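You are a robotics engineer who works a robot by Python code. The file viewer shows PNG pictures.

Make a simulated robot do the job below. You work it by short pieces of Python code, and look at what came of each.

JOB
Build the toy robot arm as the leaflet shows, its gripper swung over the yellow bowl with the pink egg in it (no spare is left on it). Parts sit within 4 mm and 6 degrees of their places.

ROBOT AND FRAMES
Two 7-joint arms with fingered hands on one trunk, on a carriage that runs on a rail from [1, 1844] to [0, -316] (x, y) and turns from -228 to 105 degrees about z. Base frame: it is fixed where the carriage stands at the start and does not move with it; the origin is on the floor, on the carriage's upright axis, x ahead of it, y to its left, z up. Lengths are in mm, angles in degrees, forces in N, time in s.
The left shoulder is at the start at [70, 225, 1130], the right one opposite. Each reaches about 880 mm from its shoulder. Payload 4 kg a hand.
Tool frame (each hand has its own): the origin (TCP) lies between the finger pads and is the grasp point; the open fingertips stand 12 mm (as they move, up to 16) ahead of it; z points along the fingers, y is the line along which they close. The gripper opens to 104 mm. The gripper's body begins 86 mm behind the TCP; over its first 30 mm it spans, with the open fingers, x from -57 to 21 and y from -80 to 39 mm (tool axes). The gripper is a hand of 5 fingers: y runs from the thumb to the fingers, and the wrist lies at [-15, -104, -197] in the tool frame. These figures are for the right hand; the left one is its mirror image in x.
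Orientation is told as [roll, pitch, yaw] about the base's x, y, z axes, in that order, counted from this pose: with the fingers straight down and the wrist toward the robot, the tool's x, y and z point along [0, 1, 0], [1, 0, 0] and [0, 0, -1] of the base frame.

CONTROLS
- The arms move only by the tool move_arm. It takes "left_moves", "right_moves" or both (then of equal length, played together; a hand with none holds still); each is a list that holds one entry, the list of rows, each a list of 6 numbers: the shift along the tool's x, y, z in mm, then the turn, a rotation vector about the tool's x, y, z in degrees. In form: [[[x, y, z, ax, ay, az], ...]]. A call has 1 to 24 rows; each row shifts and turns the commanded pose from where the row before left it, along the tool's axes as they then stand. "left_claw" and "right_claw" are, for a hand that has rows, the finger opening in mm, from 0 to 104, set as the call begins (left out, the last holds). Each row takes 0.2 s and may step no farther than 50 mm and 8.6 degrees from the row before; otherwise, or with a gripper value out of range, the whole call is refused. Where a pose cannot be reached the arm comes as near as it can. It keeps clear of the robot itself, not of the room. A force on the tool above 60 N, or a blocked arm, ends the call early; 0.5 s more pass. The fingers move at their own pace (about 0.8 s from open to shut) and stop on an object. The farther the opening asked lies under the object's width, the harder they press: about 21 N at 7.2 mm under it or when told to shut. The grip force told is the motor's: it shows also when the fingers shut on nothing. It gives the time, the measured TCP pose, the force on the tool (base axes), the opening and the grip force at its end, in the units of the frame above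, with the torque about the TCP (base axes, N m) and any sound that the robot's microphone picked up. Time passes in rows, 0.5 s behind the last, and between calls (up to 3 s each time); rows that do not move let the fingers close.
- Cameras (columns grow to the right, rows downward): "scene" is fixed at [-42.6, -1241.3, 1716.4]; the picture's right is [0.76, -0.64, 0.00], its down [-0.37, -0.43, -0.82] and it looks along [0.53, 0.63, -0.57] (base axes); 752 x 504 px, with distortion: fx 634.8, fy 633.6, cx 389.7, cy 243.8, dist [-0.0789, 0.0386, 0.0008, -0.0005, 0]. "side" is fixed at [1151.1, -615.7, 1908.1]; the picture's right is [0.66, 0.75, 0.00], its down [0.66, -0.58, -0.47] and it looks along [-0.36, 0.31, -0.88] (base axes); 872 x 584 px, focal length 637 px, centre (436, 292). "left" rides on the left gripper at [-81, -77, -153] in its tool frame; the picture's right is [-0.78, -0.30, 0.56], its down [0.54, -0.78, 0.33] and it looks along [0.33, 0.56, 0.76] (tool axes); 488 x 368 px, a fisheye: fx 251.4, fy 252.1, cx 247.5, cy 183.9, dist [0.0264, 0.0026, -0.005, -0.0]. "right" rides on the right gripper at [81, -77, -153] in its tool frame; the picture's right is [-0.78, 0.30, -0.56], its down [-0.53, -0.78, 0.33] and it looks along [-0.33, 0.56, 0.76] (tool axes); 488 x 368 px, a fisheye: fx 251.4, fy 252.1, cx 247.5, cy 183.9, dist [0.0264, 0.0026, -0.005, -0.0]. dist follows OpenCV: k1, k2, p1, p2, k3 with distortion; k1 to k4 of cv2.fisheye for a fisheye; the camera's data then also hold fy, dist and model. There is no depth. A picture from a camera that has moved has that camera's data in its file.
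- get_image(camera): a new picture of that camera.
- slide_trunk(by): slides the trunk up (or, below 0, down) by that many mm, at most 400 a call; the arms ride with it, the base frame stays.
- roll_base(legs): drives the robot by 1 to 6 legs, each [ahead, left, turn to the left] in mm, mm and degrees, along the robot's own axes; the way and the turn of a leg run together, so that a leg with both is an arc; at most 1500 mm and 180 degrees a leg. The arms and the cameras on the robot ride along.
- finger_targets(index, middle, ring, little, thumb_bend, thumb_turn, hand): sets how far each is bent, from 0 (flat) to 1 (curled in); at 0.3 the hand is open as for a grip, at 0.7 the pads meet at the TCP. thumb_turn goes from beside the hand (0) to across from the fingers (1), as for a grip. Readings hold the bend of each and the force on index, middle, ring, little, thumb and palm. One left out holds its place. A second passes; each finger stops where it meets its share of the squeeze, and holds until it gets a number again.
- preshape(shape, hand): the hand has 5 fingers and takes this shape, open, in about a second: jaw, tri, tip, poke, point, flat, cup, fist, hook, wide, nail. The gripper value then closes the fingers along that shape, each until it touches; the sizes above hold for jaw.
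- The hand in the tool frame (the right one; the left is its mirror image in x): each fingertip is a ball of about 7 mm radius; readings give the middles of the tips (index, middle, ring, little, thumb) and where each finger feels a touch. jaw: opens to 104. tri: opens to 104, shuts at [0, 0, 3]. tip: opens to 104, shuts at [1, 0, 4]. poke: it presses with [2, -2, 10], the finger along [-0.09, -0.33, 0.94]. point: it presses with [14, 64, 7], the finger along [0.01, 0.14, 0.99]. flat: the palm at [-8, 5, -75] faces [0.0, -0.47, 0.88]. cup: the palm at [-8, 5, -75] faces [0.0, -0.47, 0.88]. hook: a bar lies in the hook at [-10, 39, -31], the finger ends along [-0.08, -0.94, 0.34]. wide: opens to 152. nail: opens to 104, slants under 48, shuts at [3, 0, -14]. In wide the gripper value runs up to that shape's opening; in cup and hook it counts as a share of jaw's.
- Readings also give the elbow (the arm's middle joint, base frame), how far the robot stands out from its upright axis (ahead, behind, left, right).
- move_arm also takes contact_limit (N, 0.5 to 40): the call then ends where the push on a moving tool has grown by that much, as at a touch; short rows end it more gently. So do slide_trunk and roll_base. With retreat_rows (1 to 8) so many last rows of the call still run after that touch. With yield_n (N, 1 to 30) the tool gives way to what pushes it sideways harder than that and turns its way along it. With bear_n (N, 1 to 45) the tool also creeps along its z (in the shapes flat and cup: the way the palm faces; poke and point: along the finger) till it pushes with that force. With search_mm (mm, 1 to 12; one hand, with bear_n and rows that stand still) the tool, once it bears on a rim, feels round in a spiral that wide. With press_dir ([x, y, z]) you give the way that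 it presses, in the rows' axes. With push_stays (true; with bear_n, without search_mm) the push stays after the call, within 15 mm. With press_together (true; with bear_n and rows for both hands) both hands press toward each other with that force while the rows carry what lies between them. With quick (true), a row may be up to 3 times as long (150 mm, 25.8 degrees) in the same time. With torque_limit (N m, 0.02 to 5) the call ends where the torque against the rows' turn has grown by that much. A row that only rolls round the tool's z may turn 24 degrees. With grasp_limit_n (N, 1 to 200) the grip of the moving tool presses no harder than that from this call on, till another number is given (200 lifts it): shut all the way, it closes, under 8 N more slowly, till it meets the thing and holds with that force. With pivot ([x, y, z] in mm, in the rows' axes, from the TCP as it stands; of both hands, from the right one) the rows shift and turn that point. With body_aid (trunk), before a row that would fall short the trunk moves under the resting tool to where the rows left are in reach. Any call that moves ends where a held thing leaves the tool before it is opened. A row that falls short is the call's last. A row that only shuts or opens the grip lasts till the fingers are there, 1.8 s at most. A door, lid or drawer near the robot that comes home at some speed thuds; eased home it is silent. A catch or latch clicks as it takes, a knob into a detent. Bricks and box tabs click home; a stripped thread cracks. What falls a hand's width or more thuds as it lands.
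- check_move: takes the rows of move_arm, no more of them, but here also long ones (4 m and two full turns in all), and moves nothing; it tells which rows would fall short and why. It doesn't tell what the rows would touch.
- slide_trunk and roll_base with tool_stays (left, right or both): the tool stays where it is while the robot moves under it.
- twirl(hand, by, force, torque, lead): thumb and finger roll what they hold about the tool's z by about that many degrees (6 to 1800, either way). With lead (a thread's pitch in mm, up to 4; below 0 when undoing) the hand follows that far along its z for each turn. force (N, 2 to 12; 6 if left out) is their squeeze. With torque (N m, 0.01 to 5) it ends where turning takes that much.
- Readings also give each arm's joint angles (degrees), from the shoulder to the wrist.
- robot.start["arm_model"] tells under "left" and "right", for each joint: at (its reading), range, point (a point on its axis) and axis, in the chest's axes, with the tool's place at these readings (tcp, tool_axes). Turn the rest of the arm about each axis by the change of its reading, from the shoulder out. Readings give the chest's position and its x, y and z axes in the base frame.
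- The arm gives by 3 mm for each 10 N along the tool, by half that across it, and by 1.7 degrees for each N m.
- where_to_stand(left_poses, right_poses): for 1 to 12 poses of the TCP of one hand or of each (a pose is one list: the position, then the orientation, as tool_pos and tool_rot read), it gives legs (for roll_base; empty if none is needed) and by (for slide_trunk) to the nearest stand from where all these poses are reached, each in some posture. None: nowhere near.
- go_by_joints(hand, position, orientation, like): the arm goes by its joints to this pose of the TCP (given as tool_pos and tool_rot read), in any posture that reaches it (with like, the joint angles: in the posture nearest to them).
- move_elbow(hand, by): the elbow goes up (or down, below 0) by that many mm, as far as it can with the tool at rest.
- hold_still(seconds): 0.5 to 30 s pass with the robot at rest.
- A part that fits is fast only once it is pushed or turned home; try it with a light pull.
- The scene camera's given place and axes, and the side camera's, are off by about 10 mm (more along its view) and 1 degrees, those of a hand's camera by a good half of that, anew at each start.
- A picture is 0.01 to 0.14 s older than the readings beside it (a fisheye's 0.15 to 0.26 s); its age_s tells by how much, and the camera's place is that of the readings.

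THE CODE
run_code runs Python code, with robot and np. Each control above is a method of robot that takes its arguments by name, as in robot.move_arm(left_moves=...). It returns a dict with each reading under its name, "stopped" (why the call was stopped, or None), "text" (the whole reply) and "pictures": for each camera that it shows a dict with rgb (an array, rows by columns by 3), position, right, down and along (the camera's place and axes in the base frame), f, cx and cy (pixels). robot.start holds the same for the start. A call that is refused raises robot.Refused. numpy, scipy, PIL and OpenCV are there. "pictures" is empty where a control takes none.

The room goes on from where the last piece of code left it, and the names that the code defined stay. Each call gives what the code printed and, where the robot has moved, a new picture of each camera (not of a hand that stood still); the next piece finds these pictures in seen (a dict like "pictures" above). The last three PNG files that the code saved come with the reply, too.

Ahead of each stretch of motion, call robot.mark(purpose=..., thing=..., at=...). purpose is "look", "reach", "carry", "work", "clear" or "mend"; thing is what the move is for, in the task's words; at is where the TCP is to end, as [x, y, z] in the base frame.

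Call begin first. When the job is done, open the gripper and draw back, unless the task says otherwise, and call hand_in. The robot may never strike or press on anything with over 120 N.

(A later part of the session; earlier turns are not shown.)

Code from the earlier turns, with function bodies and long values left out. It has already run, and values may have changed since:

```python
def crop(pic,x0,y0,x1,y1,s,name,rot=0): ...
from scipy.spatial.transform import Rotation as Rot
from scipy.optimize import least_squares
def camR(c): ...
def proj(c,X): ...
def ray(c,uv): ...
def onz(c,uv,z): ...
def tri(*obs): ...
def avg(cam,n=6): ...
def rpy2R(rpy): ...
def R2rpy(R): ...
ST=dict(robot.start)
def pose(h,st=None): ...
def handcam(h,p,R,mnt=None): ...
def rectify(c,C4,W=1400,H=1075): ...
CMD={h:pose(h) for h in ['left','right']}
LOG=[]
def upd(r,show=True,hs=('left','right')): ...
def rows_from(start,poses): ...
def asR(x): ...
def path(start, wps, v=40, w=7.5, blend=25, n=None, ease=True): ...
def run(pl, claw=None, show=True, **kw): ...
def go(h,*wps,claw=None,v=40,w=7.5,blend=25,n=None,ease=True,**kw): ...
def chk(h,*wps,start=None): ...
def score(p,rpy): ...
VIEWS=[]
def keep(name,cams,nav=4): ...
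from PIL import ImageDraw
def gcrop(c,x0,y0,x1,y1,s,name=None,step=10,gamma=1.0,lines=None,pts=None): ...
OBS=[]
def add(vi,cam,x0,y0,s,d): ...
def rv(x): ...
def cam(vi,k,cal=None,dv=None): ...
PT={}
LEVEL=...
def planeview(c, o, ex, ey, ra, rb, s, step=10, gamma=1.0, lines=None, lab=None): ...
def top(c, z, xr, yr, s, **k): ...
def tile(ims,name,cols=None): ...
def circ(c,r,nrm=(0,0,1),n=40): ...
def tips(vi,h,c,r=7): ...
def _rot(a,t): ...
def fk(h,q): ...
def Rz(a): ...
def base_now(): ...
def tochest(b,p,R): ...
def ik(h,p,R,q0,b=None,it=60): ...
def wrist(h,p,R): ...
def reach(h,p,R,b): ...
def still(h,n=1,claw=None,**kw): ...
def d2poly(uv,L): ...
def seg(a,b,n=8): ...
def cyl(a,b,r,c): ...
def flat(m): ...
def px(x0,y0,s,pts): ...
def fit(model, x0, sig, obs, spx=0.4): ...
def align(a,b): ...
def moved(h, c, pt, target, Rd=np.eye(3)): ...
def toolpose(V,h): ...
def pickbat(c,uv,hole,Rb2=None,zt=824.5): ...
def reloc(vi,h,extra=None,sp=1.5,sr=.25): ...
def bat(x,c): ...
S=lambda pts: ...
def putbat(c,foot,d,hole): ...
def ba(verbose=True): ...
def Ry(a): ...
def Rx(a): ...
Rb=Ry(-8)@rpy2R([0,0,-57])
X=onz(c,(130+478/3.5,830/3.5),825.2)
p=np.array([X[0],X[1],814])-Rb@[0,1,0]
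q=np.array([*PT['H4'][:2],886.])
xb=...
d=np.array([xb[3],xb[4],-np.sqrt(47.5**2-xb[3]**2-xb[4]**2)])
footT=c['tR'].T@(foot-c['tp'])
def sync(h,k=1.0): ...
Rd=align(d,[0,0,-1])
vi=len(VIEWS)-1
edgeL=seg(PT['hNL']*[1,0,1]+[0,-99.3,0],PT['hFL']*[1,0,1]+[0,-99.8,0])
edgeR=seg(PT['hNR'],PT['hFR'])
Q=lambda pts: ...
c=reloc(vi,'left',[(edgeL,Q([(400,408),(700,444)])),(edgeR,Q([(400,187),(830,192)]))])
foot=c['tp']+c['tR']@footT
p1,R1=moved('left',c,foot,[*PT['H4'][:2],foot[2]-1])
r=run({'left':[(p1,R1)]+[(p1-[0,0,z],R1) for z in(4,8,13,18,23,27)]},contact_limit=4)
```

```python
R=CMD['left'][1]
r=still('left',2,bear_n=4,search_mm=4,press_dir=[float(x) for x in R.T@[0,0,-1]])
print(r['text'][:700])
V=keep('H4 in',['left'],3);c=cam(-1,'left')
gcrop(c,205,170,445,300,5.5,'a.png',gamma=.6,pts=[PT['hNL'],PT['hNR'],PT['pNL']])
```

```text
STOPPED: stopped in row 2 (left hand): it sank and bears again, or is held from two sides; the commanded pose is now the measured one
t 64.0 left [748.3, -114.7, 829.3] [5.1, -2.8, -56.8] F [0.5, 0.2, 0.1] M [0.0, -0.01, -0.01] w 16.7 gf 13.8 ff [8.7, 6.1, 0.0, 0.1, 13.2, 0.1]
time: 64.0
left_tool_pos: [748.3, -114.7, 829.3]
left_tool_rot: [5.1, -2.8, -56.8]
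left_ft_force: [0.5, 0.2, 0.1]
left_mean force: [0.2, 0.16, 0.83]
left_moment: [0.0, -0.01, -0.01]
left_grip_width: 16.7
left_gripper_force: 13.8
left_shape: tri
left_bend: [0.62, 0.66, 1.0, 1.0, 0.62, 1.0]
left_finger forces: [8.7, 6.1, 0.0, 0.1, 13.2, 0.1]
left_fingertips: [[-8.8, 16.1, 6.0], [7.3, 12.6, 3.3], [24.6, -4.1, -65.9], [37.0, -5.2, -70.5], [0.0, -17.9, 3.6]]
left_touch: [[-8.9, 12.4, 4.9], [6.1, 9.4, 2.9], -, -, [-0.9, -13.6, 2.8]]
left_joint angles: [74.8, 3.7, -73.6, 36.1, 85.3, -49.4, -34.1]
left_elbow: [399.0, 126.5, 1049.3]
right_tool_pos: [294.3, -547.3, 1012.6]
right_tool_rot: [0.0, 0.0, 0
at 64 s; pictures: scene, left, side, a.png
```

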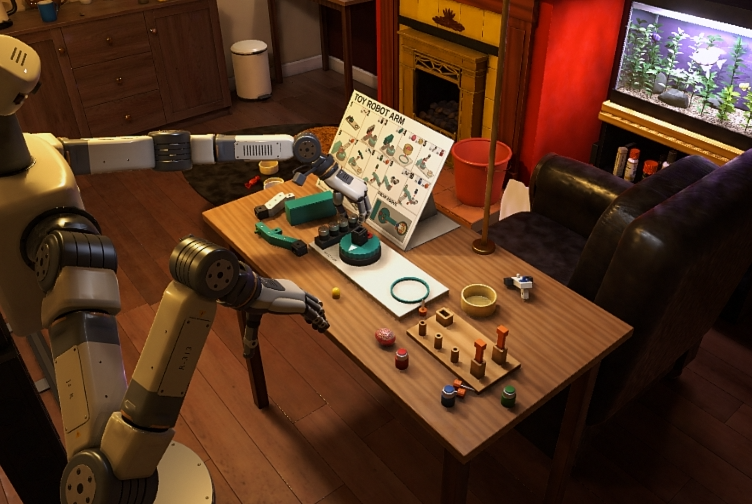

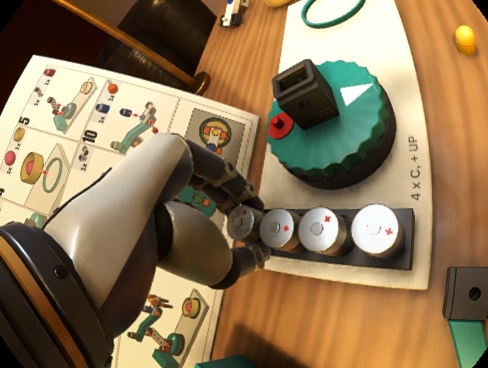

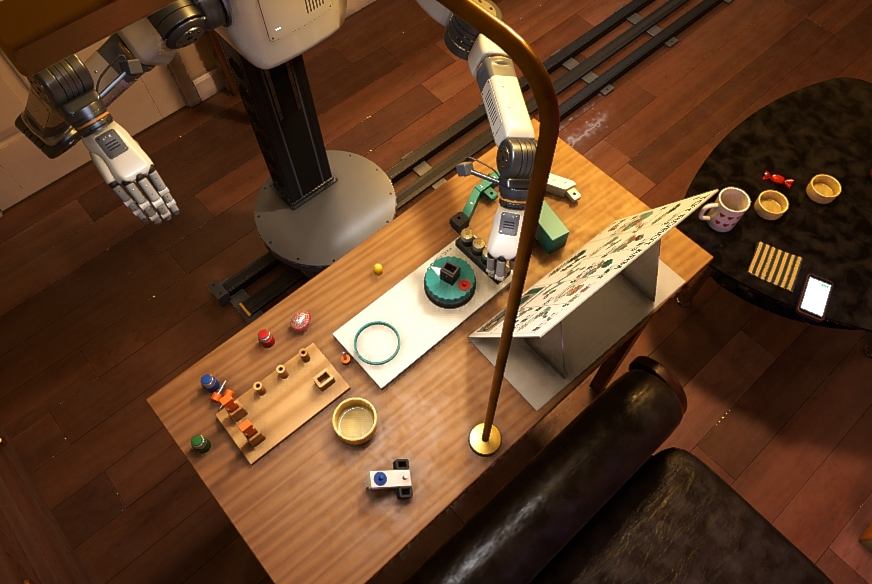

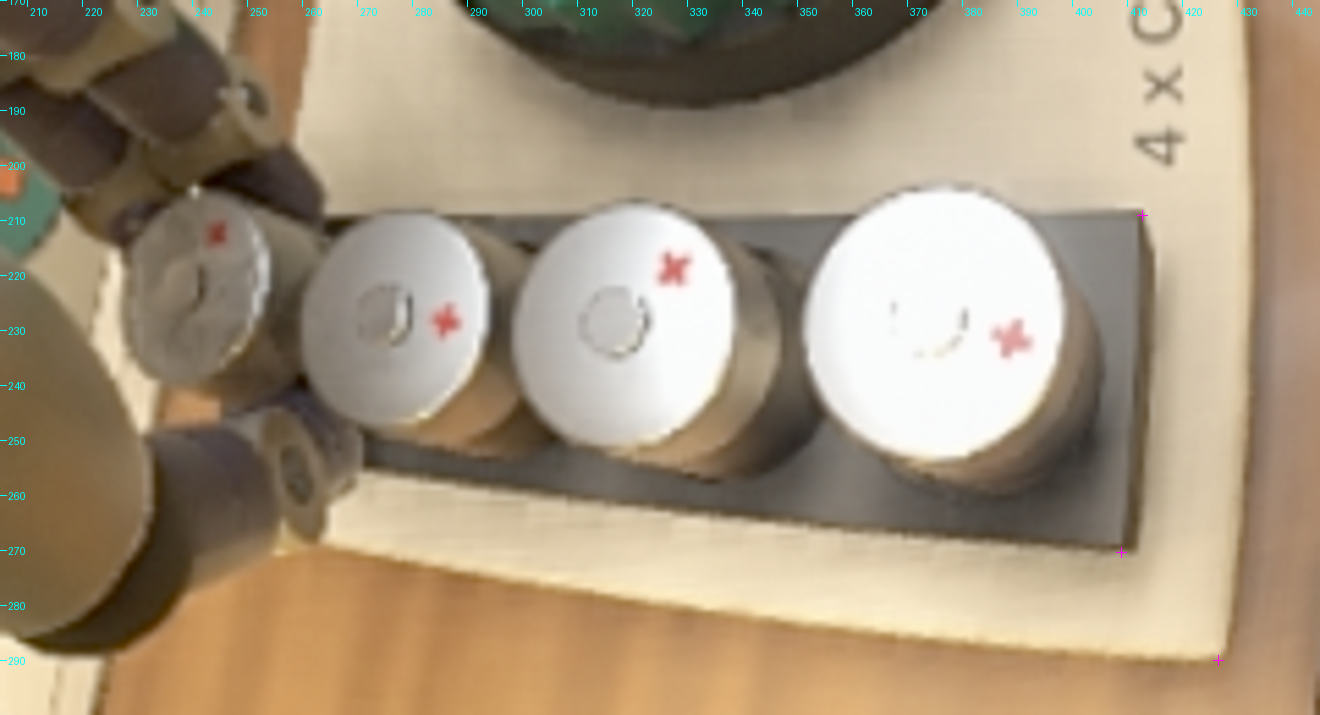

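```python
vi=len(VIEWS)-1
add(vi,'left',205,170,5.5,dict(hNR=(1141,211),hNL=(1124,547),pNL=(1226,661)))
add(vi,'left',0,0,1,dict(gS=(474,292),lTR=(34,55)))
c=reloc(vi,'left');print(c['tp'],cam(vi-1,'left')['tp'])
CMD['left']=(c['tp'].copy(),VIEWS[vi]['_tpleft'][1])
def run(pl,claw=None,show=True,**kw):
    claw=claw or {};n=max(len(v) for v in pl.values())
    pl={h:list(v)+[v[-1]]*(n-len(v)) for h,v in pl.items()}
    k=int(np.ceil(n/24));m=int(np.ceil(n/k))
    for i in range(0,n,m):
        a=dict(kw);off={h:CMD[h][0]-pose(h)[0] for h in pl}
        for h,v in pl.items():
            a[h+'_moves']=[rows_from(CMD[h],v[i:i+m])]
            if claw.get(h) is not None and i==0: a[h+'_claw']=float(claw[h])
        r=robot.move_arm(**a);upd(r,show and (i+m>=n or bool(r['stopped'])),tuple(pl))
        for h,v in pl.items():
            line=[CMD[h]]+v[i:i+m];CMD[h]=line[-1]
            if r['stopped'] and "row's line" in r['stopped']:
                x=pose(h)[0];best=None
                for (a0,Ra),(b0,Rb_) in zip(line[:-1],line[1:]):
                    ab=b0-a0;t=np.clip((x-a0)@ab/max(ab@ab,1e-9),0,1);q=a0+t*ab;dd=np.linalg.norm(x-q)
                    if best is None or dd<best[0]: best=(dd,q,Rb_)
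                CMD[h]=best[1:]
            elif r['stopped'] or 'bear_n' in kw or 'yield_n' in kw: CMD[h]=pose(h)
            LOG.append((h,CMD[h][0].copy(),pose(h)[0]))
        if r['stopped']: break
    return r
robot.mark(purpose='clear',thing='battery',at=[747,-114,885])
still('left',2,claw=40,show=False)
cc=np.mean([PT[k] for k in('cNL','cNR','cFL','cFR')],0);e=PT['cFR']+PT['cFL']-PT['cNR']-PT['cNL'];az=np.degrees(np.arctan2(e[1],e[0]));print(cc,az)
Rc0=Ry(-18)@rpy2R([0,0,-90]);Rc=Rz(az)@Rc0
robot.mark(purpose='reach',thing='battery cover',at=[*cc[:2],825])
p,R=CMD['left']
go('left',(p+[0,0,35],R),v=20,show=False)
go('left',(p+[-5,20,55],R),([*cc[:2],885],Rc),([*cc[:2],858],Rc),claw=68,blend=15,v=34)
V=keep('cover above',['left','scene','side']);c=cam(-1,'left')
gcrop(c,0,0,488,368,3,'a.png',gamma=.7,step=0,pts=[PT[k] for k in['cNL','cNR','cFL','cFR','hNL','hNR','pNL','gS','gT','wT','wS']])
```

```text
reloc [ 0.21  0.37  0.05 -0.29 -0.02 -0.15] res px [ 0.6 -0.1  0.1 -0.  -0.8 -0.9  0.   0.9 -0.1  0.2]
[ 748.68 -115.4   830.09] [ 747.73 -113.63  855.79]
[716.76  36.36 832.36] -11.694160323970221
t 68.8 left [717.0, 38.0, 859.1] [18.1, 0.1, -101.6] F [0.4, 0.0, -0.3] M [-0.01, 0.03, 0.0] w 66.0 gf 0.1 ff [0.0, 0.0, 0.1, 0.0, 0.1, 0.0]
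at 69 s; pictures: scene, left, side, a.png
```

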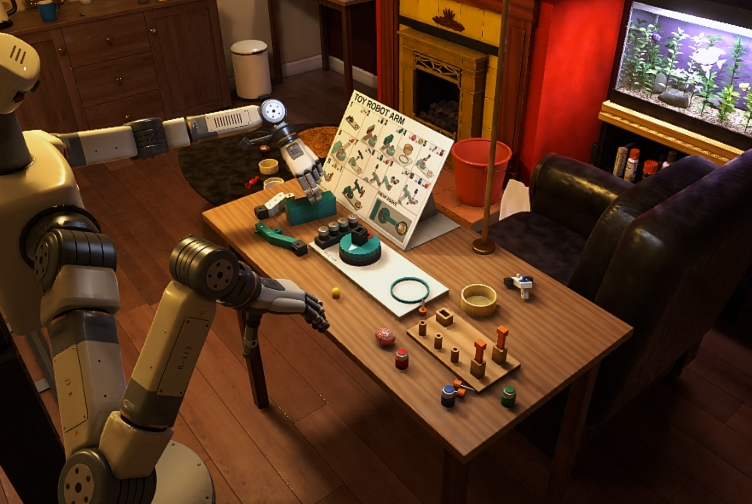

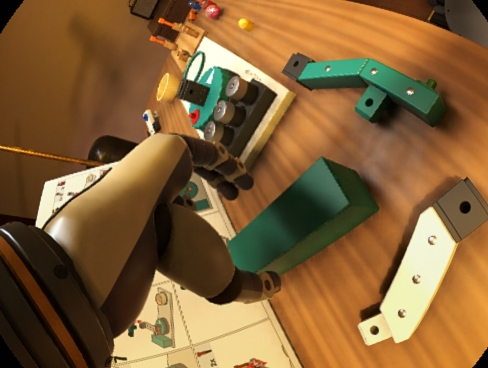

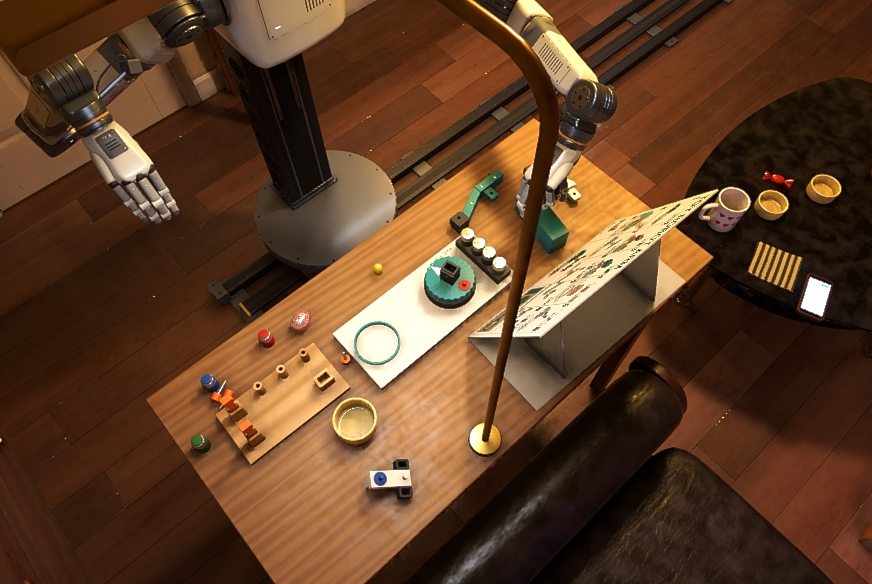

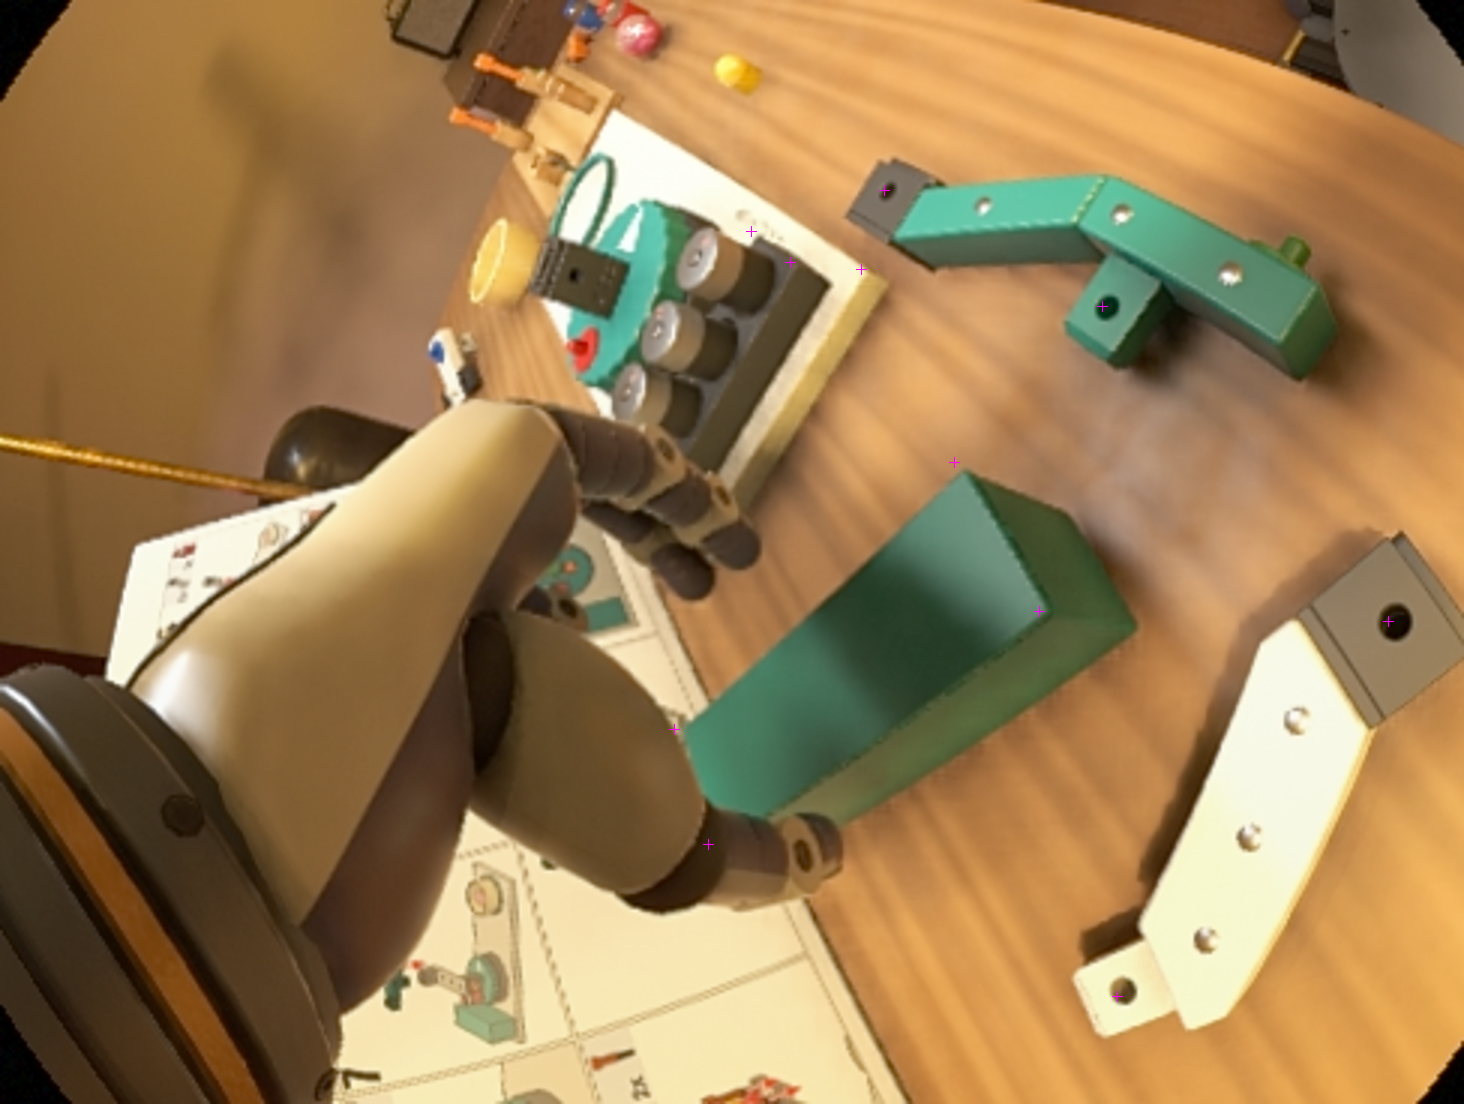

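```python
vi=len(VIEWS)-1;VC=vi
add(vi,'left',0,0,3,dict(wS=(1395,623),wT=(1122,991),w1=(1297,720),w2=(1249,836),w3=(1206,939),gS=(887,190),gT=(1107,306),g1=(983,206),g2=(1122,214),g3=(1230,273),cNR=(965,470),cNL=(1052,608),cNLb=(1139,629),cNRb=(1068,513),pNL=(864,270),pNR=(613,109),hNL=(797,265),hNLb=(832,285),lTR=(133,548),egg=(639,34)))
add(3,'left',0,0,3,dict(g2=(684,967),g3=(671,1068)))
add(2,'left',0,0,3,dict(w3=(514,971),w2=(520,1015),w1=(526,1063)))
add(1,'left',0,0,3,dict(w3=(692,973),w2=(710,1021),w1=(727,1079)))
add(0,'left',250,140,5,dict(g1=(569,654),g2=(488,741),g3=(405,782)))
add(0,'side',310,150,4.5,dict(g1=(727,239),g2=(770,162),g3=(831,122)))
add(0,'right',20,0,4.5,dict(g1=(271,81),g2=(188,57),g3=(131,25)))
add(5,'left',150,100,4,dict(gS=(358,864),g1=(371,1055),B2=(472,547),B3=(504,195),pNL=(296,833)))
OBS[:]=[o for o in OBS if not(o[2] in('hFL','hFR') and o[0]==1)]
LEVEL+=[['cNLb','cNRb'],['w1','w2','w3'],['g1','g2','g3']]
ba(['cNL','cNR','cFL','cFR','cNLb','cNRb','hNL','hNR','hFL','hFR','hNLb','H1','H4','pNL','wS','wT','w1','w2','w3','gS','gT','g1','g2','g3'])
```

```text
scene [4.74 0.05 1.63 0.5  1.08 0.2 ] +- [3.77 3.23 3.73 0.12 0.13 0.13]
side [ -3.36 -14.09   9.05   0.1    0.2   -0.8 ] +- [3.12 2.81 2.97 0.12 0.13 0.13]
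left [ 1.96  0.35  0.4   0.04  0.28 -0.08] +- [0.84 0.78 1.66 0.12 0.11 0.11]
right [-3.81  1.47 -0.54 -0.21 -0.05  0.19] +- [2.15 1.87 2.15 0.24 0.22 0.22]
(0, 'scene') rms 0.54  [('cNL', [-0.1, 1.2]), ('gS', [-1.1, -0.5])]
(0, 'side') rms 0.45  []
(0, 'left') rms 0.35 [-0.28  0.73 -1.58 -0.07  0.06  0.04] []
(1, 'left') rms 0.67 [1.17 0.11 0.15 0.17 0.8  0.12] [('cNR', [0.1, -1.6]), ('hNL', [1.2, -0.3])]
(0, 'right') rms 0.41 [ 0.18 -0.4   0.07  0.02 -0.01  0.06] [('g2', [-1.3, -0.3])]
(2, 'left') rms 0.77 [ 0.01 -0.19 -2.34 -0.08  0.06 -0.02] [('hNR', [-0.2, -2.1]), ('hFL', [0.1, 1.4])]
(3, 'left') rms 0.58 [-0.25  0.82 -1.29  0.04  0.08  0.1 ] [('cNR', [1.3, 0.4]), ('tNL', [-0.8, -1.0])]
(4, 'left') rms 0.40 [-0.98 -1.13  1.01 -0.06  0.07 -0.07] []
(7, 'left') rms 0.50 [-1.4  -0.61  0.13  0.    0.1  -0.  ] []
(10, 'left') rms 0.32 [-0.31  0.77 -0.58  0.07 -0.13  0.17] []
(11, 'left') rms 0.41 [ 0.45 -0.2  -0.37  0.03 -0.18  0.13] []
(12, 'left') rms 0.23 [-0.46 -0.21 -0.24 -0.06  0.12 -0.06] []
(13, 'left') rms 0.56 [ 0.75 -0.88  0.6  -0.39  0.05 -0.12] []
(14, 'left') rms 0.26 [ 0.56  2.08  0.61 -0.38 -0.19 -0.11] []
(15, 'left') rms 0.53 [ 0.03  0.42  0.09 -0.11  0.06 -0.04] []
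(16, 'left') rms 0.38 [ 0.74 -0.15  1.6   0.02 -0.04 -0.17] []
(5, 'left') rms 0.30 [-0.06 -0.79  2.41  0.13 -0.12 -0.11] []
pNL [625.94 -87.09 793.78] [0.82 0.73 1.73]
H1 [ 655.19 -117.03  814.86] [0.87 0.77 1.73]
H4 [ 745.62 -117.35  814.9 ] [0.96 0.81 1.73]
cNL [656.21  71.29 831.24] [0.93 0.8  1.73]
cFR [777.33   3.   831.18] [1.06 0.88 1.75]
cFL [785.74  43.87 831.24] [1.12 0.95 1.75]
gS [596.7  -86.71 805.14] [0.82 0.74 1.72]
gT [592.6   13.45 797.4 ] [0.89 0.8  1.76]
wS [608.96 124.63 805.88] [0.99 0.88 2.09]
wT [714.67 145.35 797.06] [1.1  0.93 1.86]
cNR [647.9   29.7  831.02] [0.92 0.77 1.74]
cNRb [648.3   30.99 777.42] [0.91 0.79 1.8 ]
cNLb [656.8   71.76 777.33] [0.98 0.84 1.82]
hNR [ 637.87 -134.39  814.63] [0.82 0.75 1.72]
hNL [637.96 -98.72 814.28] [0.81 0.73 1.71]
hNLb [638.65 -99.59 793.89] [0.89 0.84 1.84]
hFL [763.53 -99.44 814.73] [1.2  0.83 1.74]
hFR [ 762.94 -134.74  814.74] [1.17 0.85 1.74]
w1 [637.98 122.87 806.08] [0.99 0.87 1.84]
w2 [662.44 134.29 806.18] [1.03 0.89 1.85]
w3 [684.92 146.56 806.2 ] [1.09 0.93 1.85]
g1 [586.15 -41.23 805.12] [0.86 0.8  1.73]
g2 [568.89   5.43 805.07] [0.89 0.81 1.74]
g3 [568.8   43.91 805.19] [0.92 0.83 1.74]
at 69 s; pictures: none, as the robot has not moved
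```

```python
c=cam(VC,'left');print(c['tp']-CMD['left'][0]);CMD['left']=(c['tp'].copy(),CMD['left'][1])
cc=np.mean([PT[k] for k in('cNL','cNR','cFL','cFR')],0)
p=np.array([cc[0],cc[1],822.5])
go('left',(p,Rc),v=20)
r=still('left',4,claw=25,grasp_limit_n=16);print(r['left_fingertips'],r.get('left_touch'))
robot.mark(purpose='carry',thing='battery cover',at=[700.5,-117,839])
q=np.array([700.5,-116.9,903.]);Rc1=Rz(-0.2)@Rc0
go('left',(p+[0,0,92],Rc),(q+[0,0,14],Rc1),(q,Rc1),blend=14,v=28)
V=keep('cover over',['left','scene','side']);c=cam(-1,'left')
gcrop(c,200,90,440,330,5,'a.png',gamma=.6,step=20,pts=[PT[k] for k in['hNL','hNR','pNL','gS']])
```

```text
[0.45 1.9  1.66]
t 69.8 left [716.2, 37.0, 820.8] [18.1, 0.1, -101.6] F [0.8, -0.2, -0.3] M [0.0, -0.01, -0.02] w 66.0 gf 0.1 ff [0.1, 0.0, 0.1, 0.1, 0.0, 0.0]
t 71.5 left [716.1, 37.4, 820.4] [18.1, 0.1, -101.5] F [0.7, 1.2, 0.7] M [-0.02, -0.01, -0.01] w 36.6 gf 15.8 ff [7.8, 7.9, 0.0, 0.0, 15.6, 0.0]
[[-8.5, 25.5, 4.3], [8.4, 24.9, 4.5], [24.8, -6.8, -63.1], [35.7, -6.8, -67.8], [0.8, -27.7, 3.7]] [[-9.0, 19.8, 3.8], [7.4, 20.2, 4.8], None, None, [0.2, -23.1, 2.8]]
t 74.2 left [699.7, -115.9, 901.0] [18.1, 0.1, -90.4] F [-0.2, 0.0, -0.5] M [0.02, 0.01, 0.0] w 36.4 gf 16.3 ff [7.8, 7.8, 0.0, 0.0, 15.7, 0.1]
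at 74 s; pictures: scene, left, side, a.png
```

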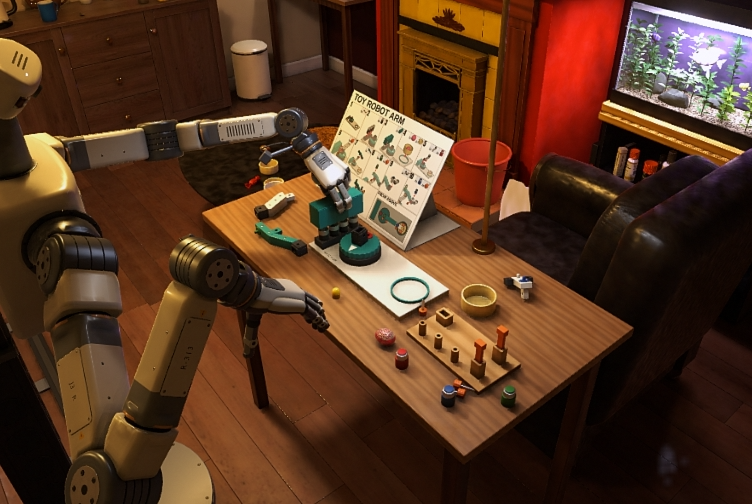

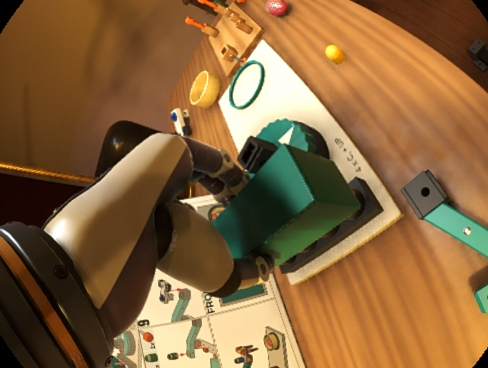

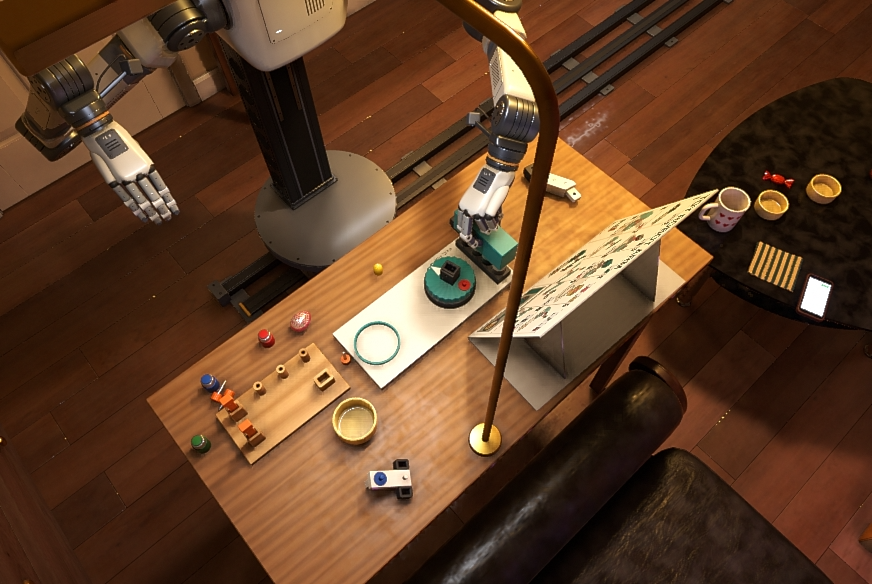

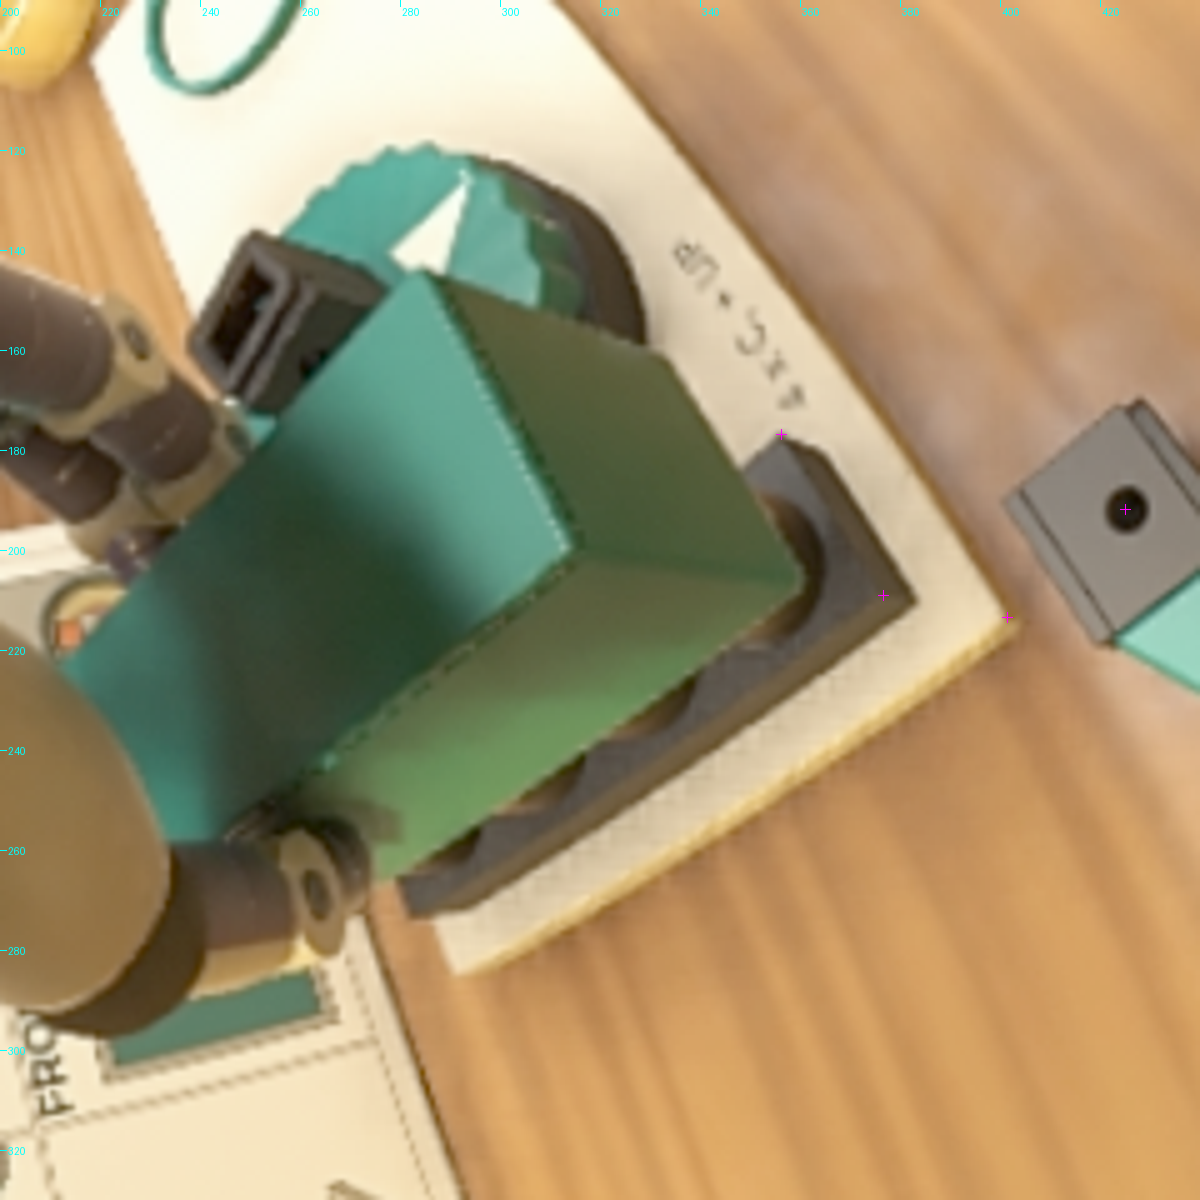

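```python
from scipy.spatial import ConvexHull
from scipy.ndimage import map_coordinates, gaussian_filter
class Poly:
    def __init__(s,V):
        s.V=np.array(V,float);H=ConvexHull(s.V);eq=H.equations;P_=[];lab=[]
        for e in eq:
            for j,q in enumerate(P_):
                if np.allclose(e,q,atol=1e-4): lab.append(j);break
            else: P_.append(e);lab.append(len(P_)-1)
        s.P=np.array(P_);E=[]
        for i,(sx,nb) in enumerate(zip(H.simplices,H.neighbors)):
            for k in range(3):
                j=nb[k]
                if j>i and lab[i]!=lab[j]: E.append((*[sx[m] for m in range(3) if m!=k],lab[i],lab[j]))
        s.E=np.array(E)
    def hit(s,o,X,eps=.15):
        # does the ray from o to X pass through the solid before X
        D=X-o;den=D@s.P[:,:3].T;num=-(s.P[:,:3]@o+s.P[:,3]+eps)
        with np.errstate(all='ignore'): t=num/den
        t0=np.where(den<0,t,-np.inf).max(1);t1=np.where(den>0,t,np.inf).min(1)
        return (t0<t1)&(t0<1)&(t1>0)&~((np.abs(den)<1e-12)&(num<0)).any(1)
def Box(x,y,z): return Poly([[a,b,c_] for a in x for b in y for c_ in z])
def Prism(xz,y): return Poly([[a,b,c_] for a,c_ in xz for b in y])
def Cyl(a,b,r,r2=None,n=24):
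    ax=np.array(b,float)-a;return Poly(np.r_[circ(a,r,ax,n)[:-1],circ(b,r if r2 is None else r2,ax,n)[:-1]])
def samples(model,c,T,step=2.0,occ=()):
    p,R=T;o=R.T@(np.array(c['position'])-p);X=[];Tn=[];ID=[]
    for pi,B in enumerate(model):
        fr=B.P[:,:3]@o+B.P[:,3]>0
        for ei,(a,b,f,g) in enumerate(B.E):
            if not(fr[f] or fr[g]): continue
            if fr[f] and fr[g] and B.P[f,:3]@B.P[g,:3]>.92: continue
            A,Bb=B.V[a],B.V[b];uv=proj(c,np.array([A,Bb])@R.T+p);L=np.linalg.norm(uv[1]-uv[0]);n=max(int(L/step),1)
            for t in (np.arange(n)+.5)/n: X.append(A+t*(Bb-A));Tn.append((Bb-A)/np.linalg.norm(Bb-A));ID.append((pi,a,b,t))
    X=np.array(X);Tn=np.array(Tn);ok=np.ones(len(X),bool)
    for B in model: ok&=~B.hit(o,X)
    W=X@R.T+p;C=np.array(c['position'])
    for a,b,r in occ:   # capsules in the base frame
        for q in np.linspace(a,b,max(int(np.linalg.norm(b-a)/r*2),1)+1):
            D=W-C;t=np.clip((D@(q-C))/(D*D).sum(1),0,1);ok&=np.linalg.norm(C+t[:,None]*D-q,axis=1)>r
    return X[ok],Tn[ok],np.array(ID)[ok]
def handcaps(h,p,R,st,grow=1.0):
    s=1 if h=='right' else -1;tp=np.array(st[h+'_fingertips'],float);caps=[]
    kn=np.array([[12,27,-68],[-8,29,-68],[-27,27,-68],[-45,22,-72]],float)*[s,1,1]
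    for t,k in zip(tp[:4],kn):
        d=t-k;L=np.linalg.norm(d);nn=np.array([0,d[2],-d[1]]);nn/=np.linalg.norm(nn);bul=np.sqrt(max(86**2-L**2,0))/2*.8
        m1=k+d*.45+nn*bul;m2=k+d*.78+nn*bul*.7
        caps+=[(k,m1,9.5),(m1,m2,8.5),(m2,t,7.5)]
    tb=np.array([0*s,-38,-92.]);t=tp[4];d=t-tb;L=np.linalg.norm(d);nn=np.array([0,-d[2],d[1]]);nn/=np.linalg.norm(nn);bul=np.sqrt(max(104**2-L**2,0))/2*.7
    m1=tb+d*.5+nn*bul;m2=tb+d*.8+nn*bul*.7
    caps+=[(tb,m1,17),(m1,m2,10),(m2,t,8)]
    for x in(5,-18,-40): caps.append((np.array([x*s,22,-72.]),np.array([(x*.6-6)*s,-35,-115.]),17))
    caps+=[(np.array([-15*s,-50,-125.]),np.array([-15*s,-104,-197.]),42)]
    return [(p+R@a,p+R@b,r+grow) for a,b,r in caps]
def edgepts(c,W,Tw,rng_=2.0,thr=5):
    if '_f' not in c or c['_f'][0] is not c['rgb']: c['_f']=(c['rgb'],[gaussian_filter(255*(c['rgb'][...,k]/255.)**.8,.5) for k in range(3)])
    uv=proj(c,W);tg=proj(c,W+.5*Tw)-uv;tg/=np.linalg.norm(tg,axis=1)[:,None]+1e-9;nn=np.c_[-tg[:,1],tg[:,0]]
    s=np.arange(-rng_-.75,rng_+.76,.25);g=0
    for ch in c['_f'][1]:
        v=0
        for k in(-.7,0,.7):
            Q_=uv[:,None]+s[None,:,None]*nn[:,None]+k*tg[:,None]-.5;v=v+map_coordinates(ch,[Q_[...,1],Q_[...,0]],order=3,mode='nearest')/3
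        g=g+(v[:,4:]-v[:,:-4])**2
    g=np.sqrt(g/3);s=s[2:-2];pk=(g[:,1:-1]>g[:,:-2])&(g[:,1:-1]>=g[:,2:]);sc_=np.where(pk,g[:,1:-1]*np.exp(-.5*(s[1:-1]/rng_)**2*2),0)
    j=sc_.argmax(1)+1;i=np.arange(len(uv));a,b,d=g[i,j-1],g[i,j],g[i,j+1];off=s[j]+.25*.5*(a-d)/np.minimum(a-2*b+d,-1e-9)
    H_,W_=c['rgb'].shape[:2];ok=(sc_.max(1)>0)&(b>thr)&(uv[:,0]>3)&(uv[:,1]>3)&(uv[:,0]<W_-3)&(uv[:,1]<H_-3)
    return uv+off[:,None]*nn,nn,ok,np.minimum(b/25,1)**.5
def perturb(T,x): return T[0]+x[:3],rv(x[3:6])@T[1]
def track(model,T,cams,sig=(3,3,3,4,4,4),ranges=(3,2,1.3,1),occ=(),pts=(),spx=.6,quiet=False):
    # pts: (camera, point of the model, pixel); the pose T is refined from edges and such points
    x=np.zeros(6);sig=np.array(sig,float)
    def solve(D,x):
        def f(x):
            p,R=perturb(T,x);r=[x/sig]
            for c,X,q,nn,w in D: r.append(((proj(c,X@R.T+p)-q)*nn).sum(1)*w/spx)
            for c,X,q in pts: r.append((proj(c,R@np.array(X,float)+p)[0]-q)/.3)
            return np.concatenate(r)
        return least_squares(f,x,loss='cauchy',f_scale=1.0 if D else 5)
    if pts: s=solve([],x);x=s.x
    D=[]
    for rg in ranges:
        p,R=perturb(T,x);D=[]
        for c in cams:
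            X,Tn,_=samples(model,c,(p,R),2.0 if c.get('model')=='fisheye' else 1.5,occ)
            if len(X)==0: continue
            q,nn,ok,w=edgepts(c,X@R.T+p,Tn@R.T,rg if c.get('model')=='fisheye' else min(rg,1.5));D.append((c,X[ok],q[ok],nn[ok],w[ok]))
        s=solve(D,x);x=s.x
    if not quiet: print('track',x,'+-',np.sqrt(np.diag(np.linalg.pinv(s.jac.T@s.jac))),'n',[len(d[1]) for d in D],'median px %.2f'%(np.median(np.abs(s.fun[6:]))*spx))
    return perturb(T,x)
def show(c,items,size=560,gamma=.65,margin=6,occ=(),center=None,half=None):
    pts=[]
    for model,T,*col in items:
        X,_,_=samples(model,c,T,.35 if c.get('model')=='fisheye' else .2,occ);pts.append((proj(c,X@T[1].T+T[0]) if len(X) else np.zeros((0,2)),col[0] if col else (255,0,255)))
    if center is None:
        A=np.concatenate([proj(c,B.V@T[1].T+T[0]) for model,T,*_ in items for B in model]);lo,hi=A.min(0),A.max(0);ce=(lo+hi)/2;hf=half or (hi-lo).max()/2+margin
    else: ce=proj(c,center)[0];hf=half
    hf=int(np.ceil(hf));x0,y0=int(ce[0]-hf),int(ce[1]-hf);s=size/(2*hf);s=max(round(s*2)/2,1)
    im=gcrop(c,x0,y0,x0+2*hf,y0+2*hf,s,gamma=gamma,step=10 if s>=4 else 20);d=ImageDraw.Draw(im)
    for uv,col in pts:
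        for u,v in (uv-[x0,y0])*s: d.point((u,v),fill=col)
    d.text((im.width-110,im.height-14),'%d,%d x%.1f'%(x0,y0,s),fill=(255,255,0));return im
vi=len(VIEWS)-1
add(vi,'left',200,90,5,dict(hNR=(782,435),hNLb=(917,601),pNL=(1005,618),gS=(1126,509),pFL=(455,974),pFR=(91,63),hFL=(410,917)))
add(vi,'left',0,0,1,dict(g1=(467.5,231),pNR=(262,40)))
c=reloc(vi,'left');cs,cd=cam(vi,'scene'),cam(vi,'side')
COVER=[Box((-66.1,66.1),(-21,21),(0,53.7))]
occ=handcaps('left',c['tp'],c['tR'],ST)
Q=lambda p:np.array(p)/5+[200,90]
Tc=track(COVER,(c['tp']-[0,0,44],np.eye(3)),[c,cs,cd],occ=occ,pts=[(c,[-66.1,-21,53.7],Q((423,268))),(c,[-66.1,21,53.7],Q((574,550))),(c,[-66.1,21,0],Q((806,585))),(c,[-66.1,-21,0],Q((663,353)))])
print(Tc[0],Rot.from_matrix(Tc[1]).as_euler('xyz',degrees=True))
tile([show(k,[(COVER,Tc)],occ=occ,size=500) for k in(c,cs,cd)],'a.png')
gcrop(c,0,60,330,368,3,'b.png',gamma=.6,lines=[circ(q,r,q-c['position']) for a,b,r in handcaps('left',c['tp'],c['tR'],ST,0)[:-1] for q in(a,b)])
```

```text
reloc [ 0.35 -0.64 -1.26  0.16  0.11 -0.16] res px [-0.4 -0.3  0.1  0.   0.5 -0.2 -0.  -0.   0.1  0.3  0.  -0.   0.2  0.4 -0.9  0.1  0.4 -0.3]
track [-1.73  1.86  2.62  0.83  1.6  -0.8 ] +- [0.11 0.11 0.17 0.14 0.1  0.11] n [184, 124, 119] median px 0.23
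[ 698.96 -115.14  859.2 ] [ 0.81  1.61 -0.79]
at 74 s; pictures: a.png, b.png
```

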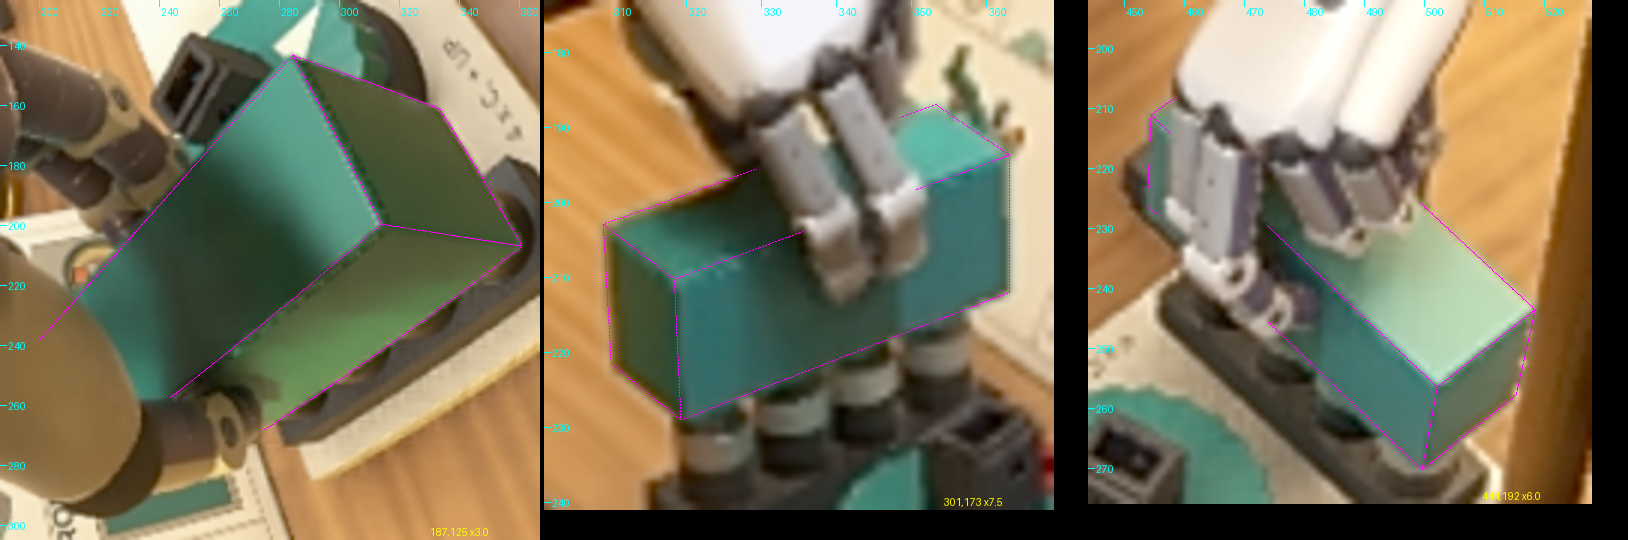

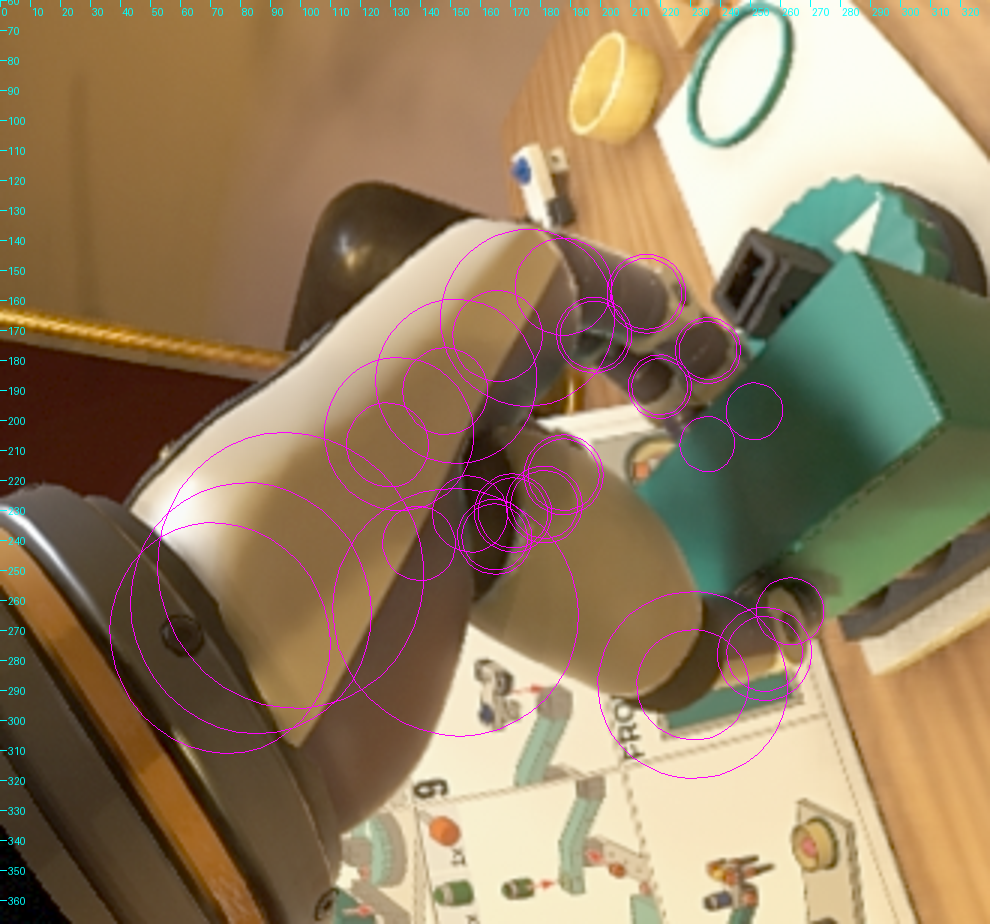

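```python
def handcaps(h,p,R,st,grow=1.0):
    s=1 if h=='right' else -1;tp=np.array(st[h+'_fingertips'],float);caps=[]
    kn=np.array([[12,27,-68],[-8,29,-68],[-27,27,-68],[-45,22,-72]],float)*[s,1,1]
    for t,k in zip(tp[:4],kn):
        d=t-k;L=np.linalg.norm(d);nn=np.array([0,d[2],-d[1]]);nn/=np.linalg.norm(nn);bul=np.sqrt(max(86**2-L**2,0))/2*.8
        m1=k+d*.5+nn*bul;m2=k+d*.8+nn*bul*.65
        caps+=[(k,m1,9.5),(m1,m2,8.5),(m2,t,7.5)]
    tb=np.array([3*s,-22,-80.]);t=tp[4];d=t-tb;L=np.linalg.norm(d);nn=np.array([0,-d[2],d[1]]);nn/=np.linalg.norm(nn);bul=np.sqrt(max(92**2-L**2,0))/2*.8
    m0=tb+d*.35+nn*bul*.7;m1=tb+d*.5+nn*bul;m2=tb+d*.8+nn*bul*.6
    caps+=[(tb,m0,18),(m0,m1,12),(m1,m2,9.5),(m2,t,8)]
    for x in(7,-18,-40): caps.append((np.array([x*s,22,-75.]),np.array([(x*.6-4)*s,-35,-115.]),18))
    caps+=[(np.array([-15*s,-50,-125.]),np.array([-15*s,-104,-197.]),42)]
    return [(p+R@a,p+R@b,r+grow) for a,b,r in caps]
def toT(h,c,T,Tt):
    return moved(h,c,T[0],Tt[0],Tt[1]@T[1].T)
CMD['left']=(c['tp'].copy(),CMD['left'][1])
p1,R1=toT('left',c,Tc,(np.array([700.5,-117.0,850]),Rz(-.25)))
go('left',(p1,R1),(p1-[0,0,30],R1),v=14,w=4,blend=3)
p1=CMD['left'][0]
r=run({'left':[(p1-[0,0,z],R1) for z in(4,8,13,18,23,28,32)]},contact_limit=5)
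V=keep('cover on',['left','scene','side'],3);print('bottom about',CMD['left'][0][2]-p1[2]+820)
```

```text
t 75.5 left [701.5, -118.8, 861.1] [19.7, -0.7, -89.9] F [0.7, -0.2, -0.1] M [-0.02, 0.02, 0.03] w 36.3 gf 16.2 ff [7.7, 8.1, 0.1, 0.1, 15.9, 0.0]
STOPPED: stopped in row 4 (left hand): the force on the tool changed by as much as was asked; the commanded pose now lies on the row's line, as far along as the tool got
t 76.8 left [700.5, -119.2, 857.6] [19.8, -0.5, -89.8] F [-0.3, -0.8, 1.5] M [0.04, -0.02, -0.02] w 35.9 gf 15.9 ff [7.8, 8.5, 0.0, 0.0, 16.3, 0.0]
bottom about 816.16087338477
at 77 s; pictures: scene, left, side
```

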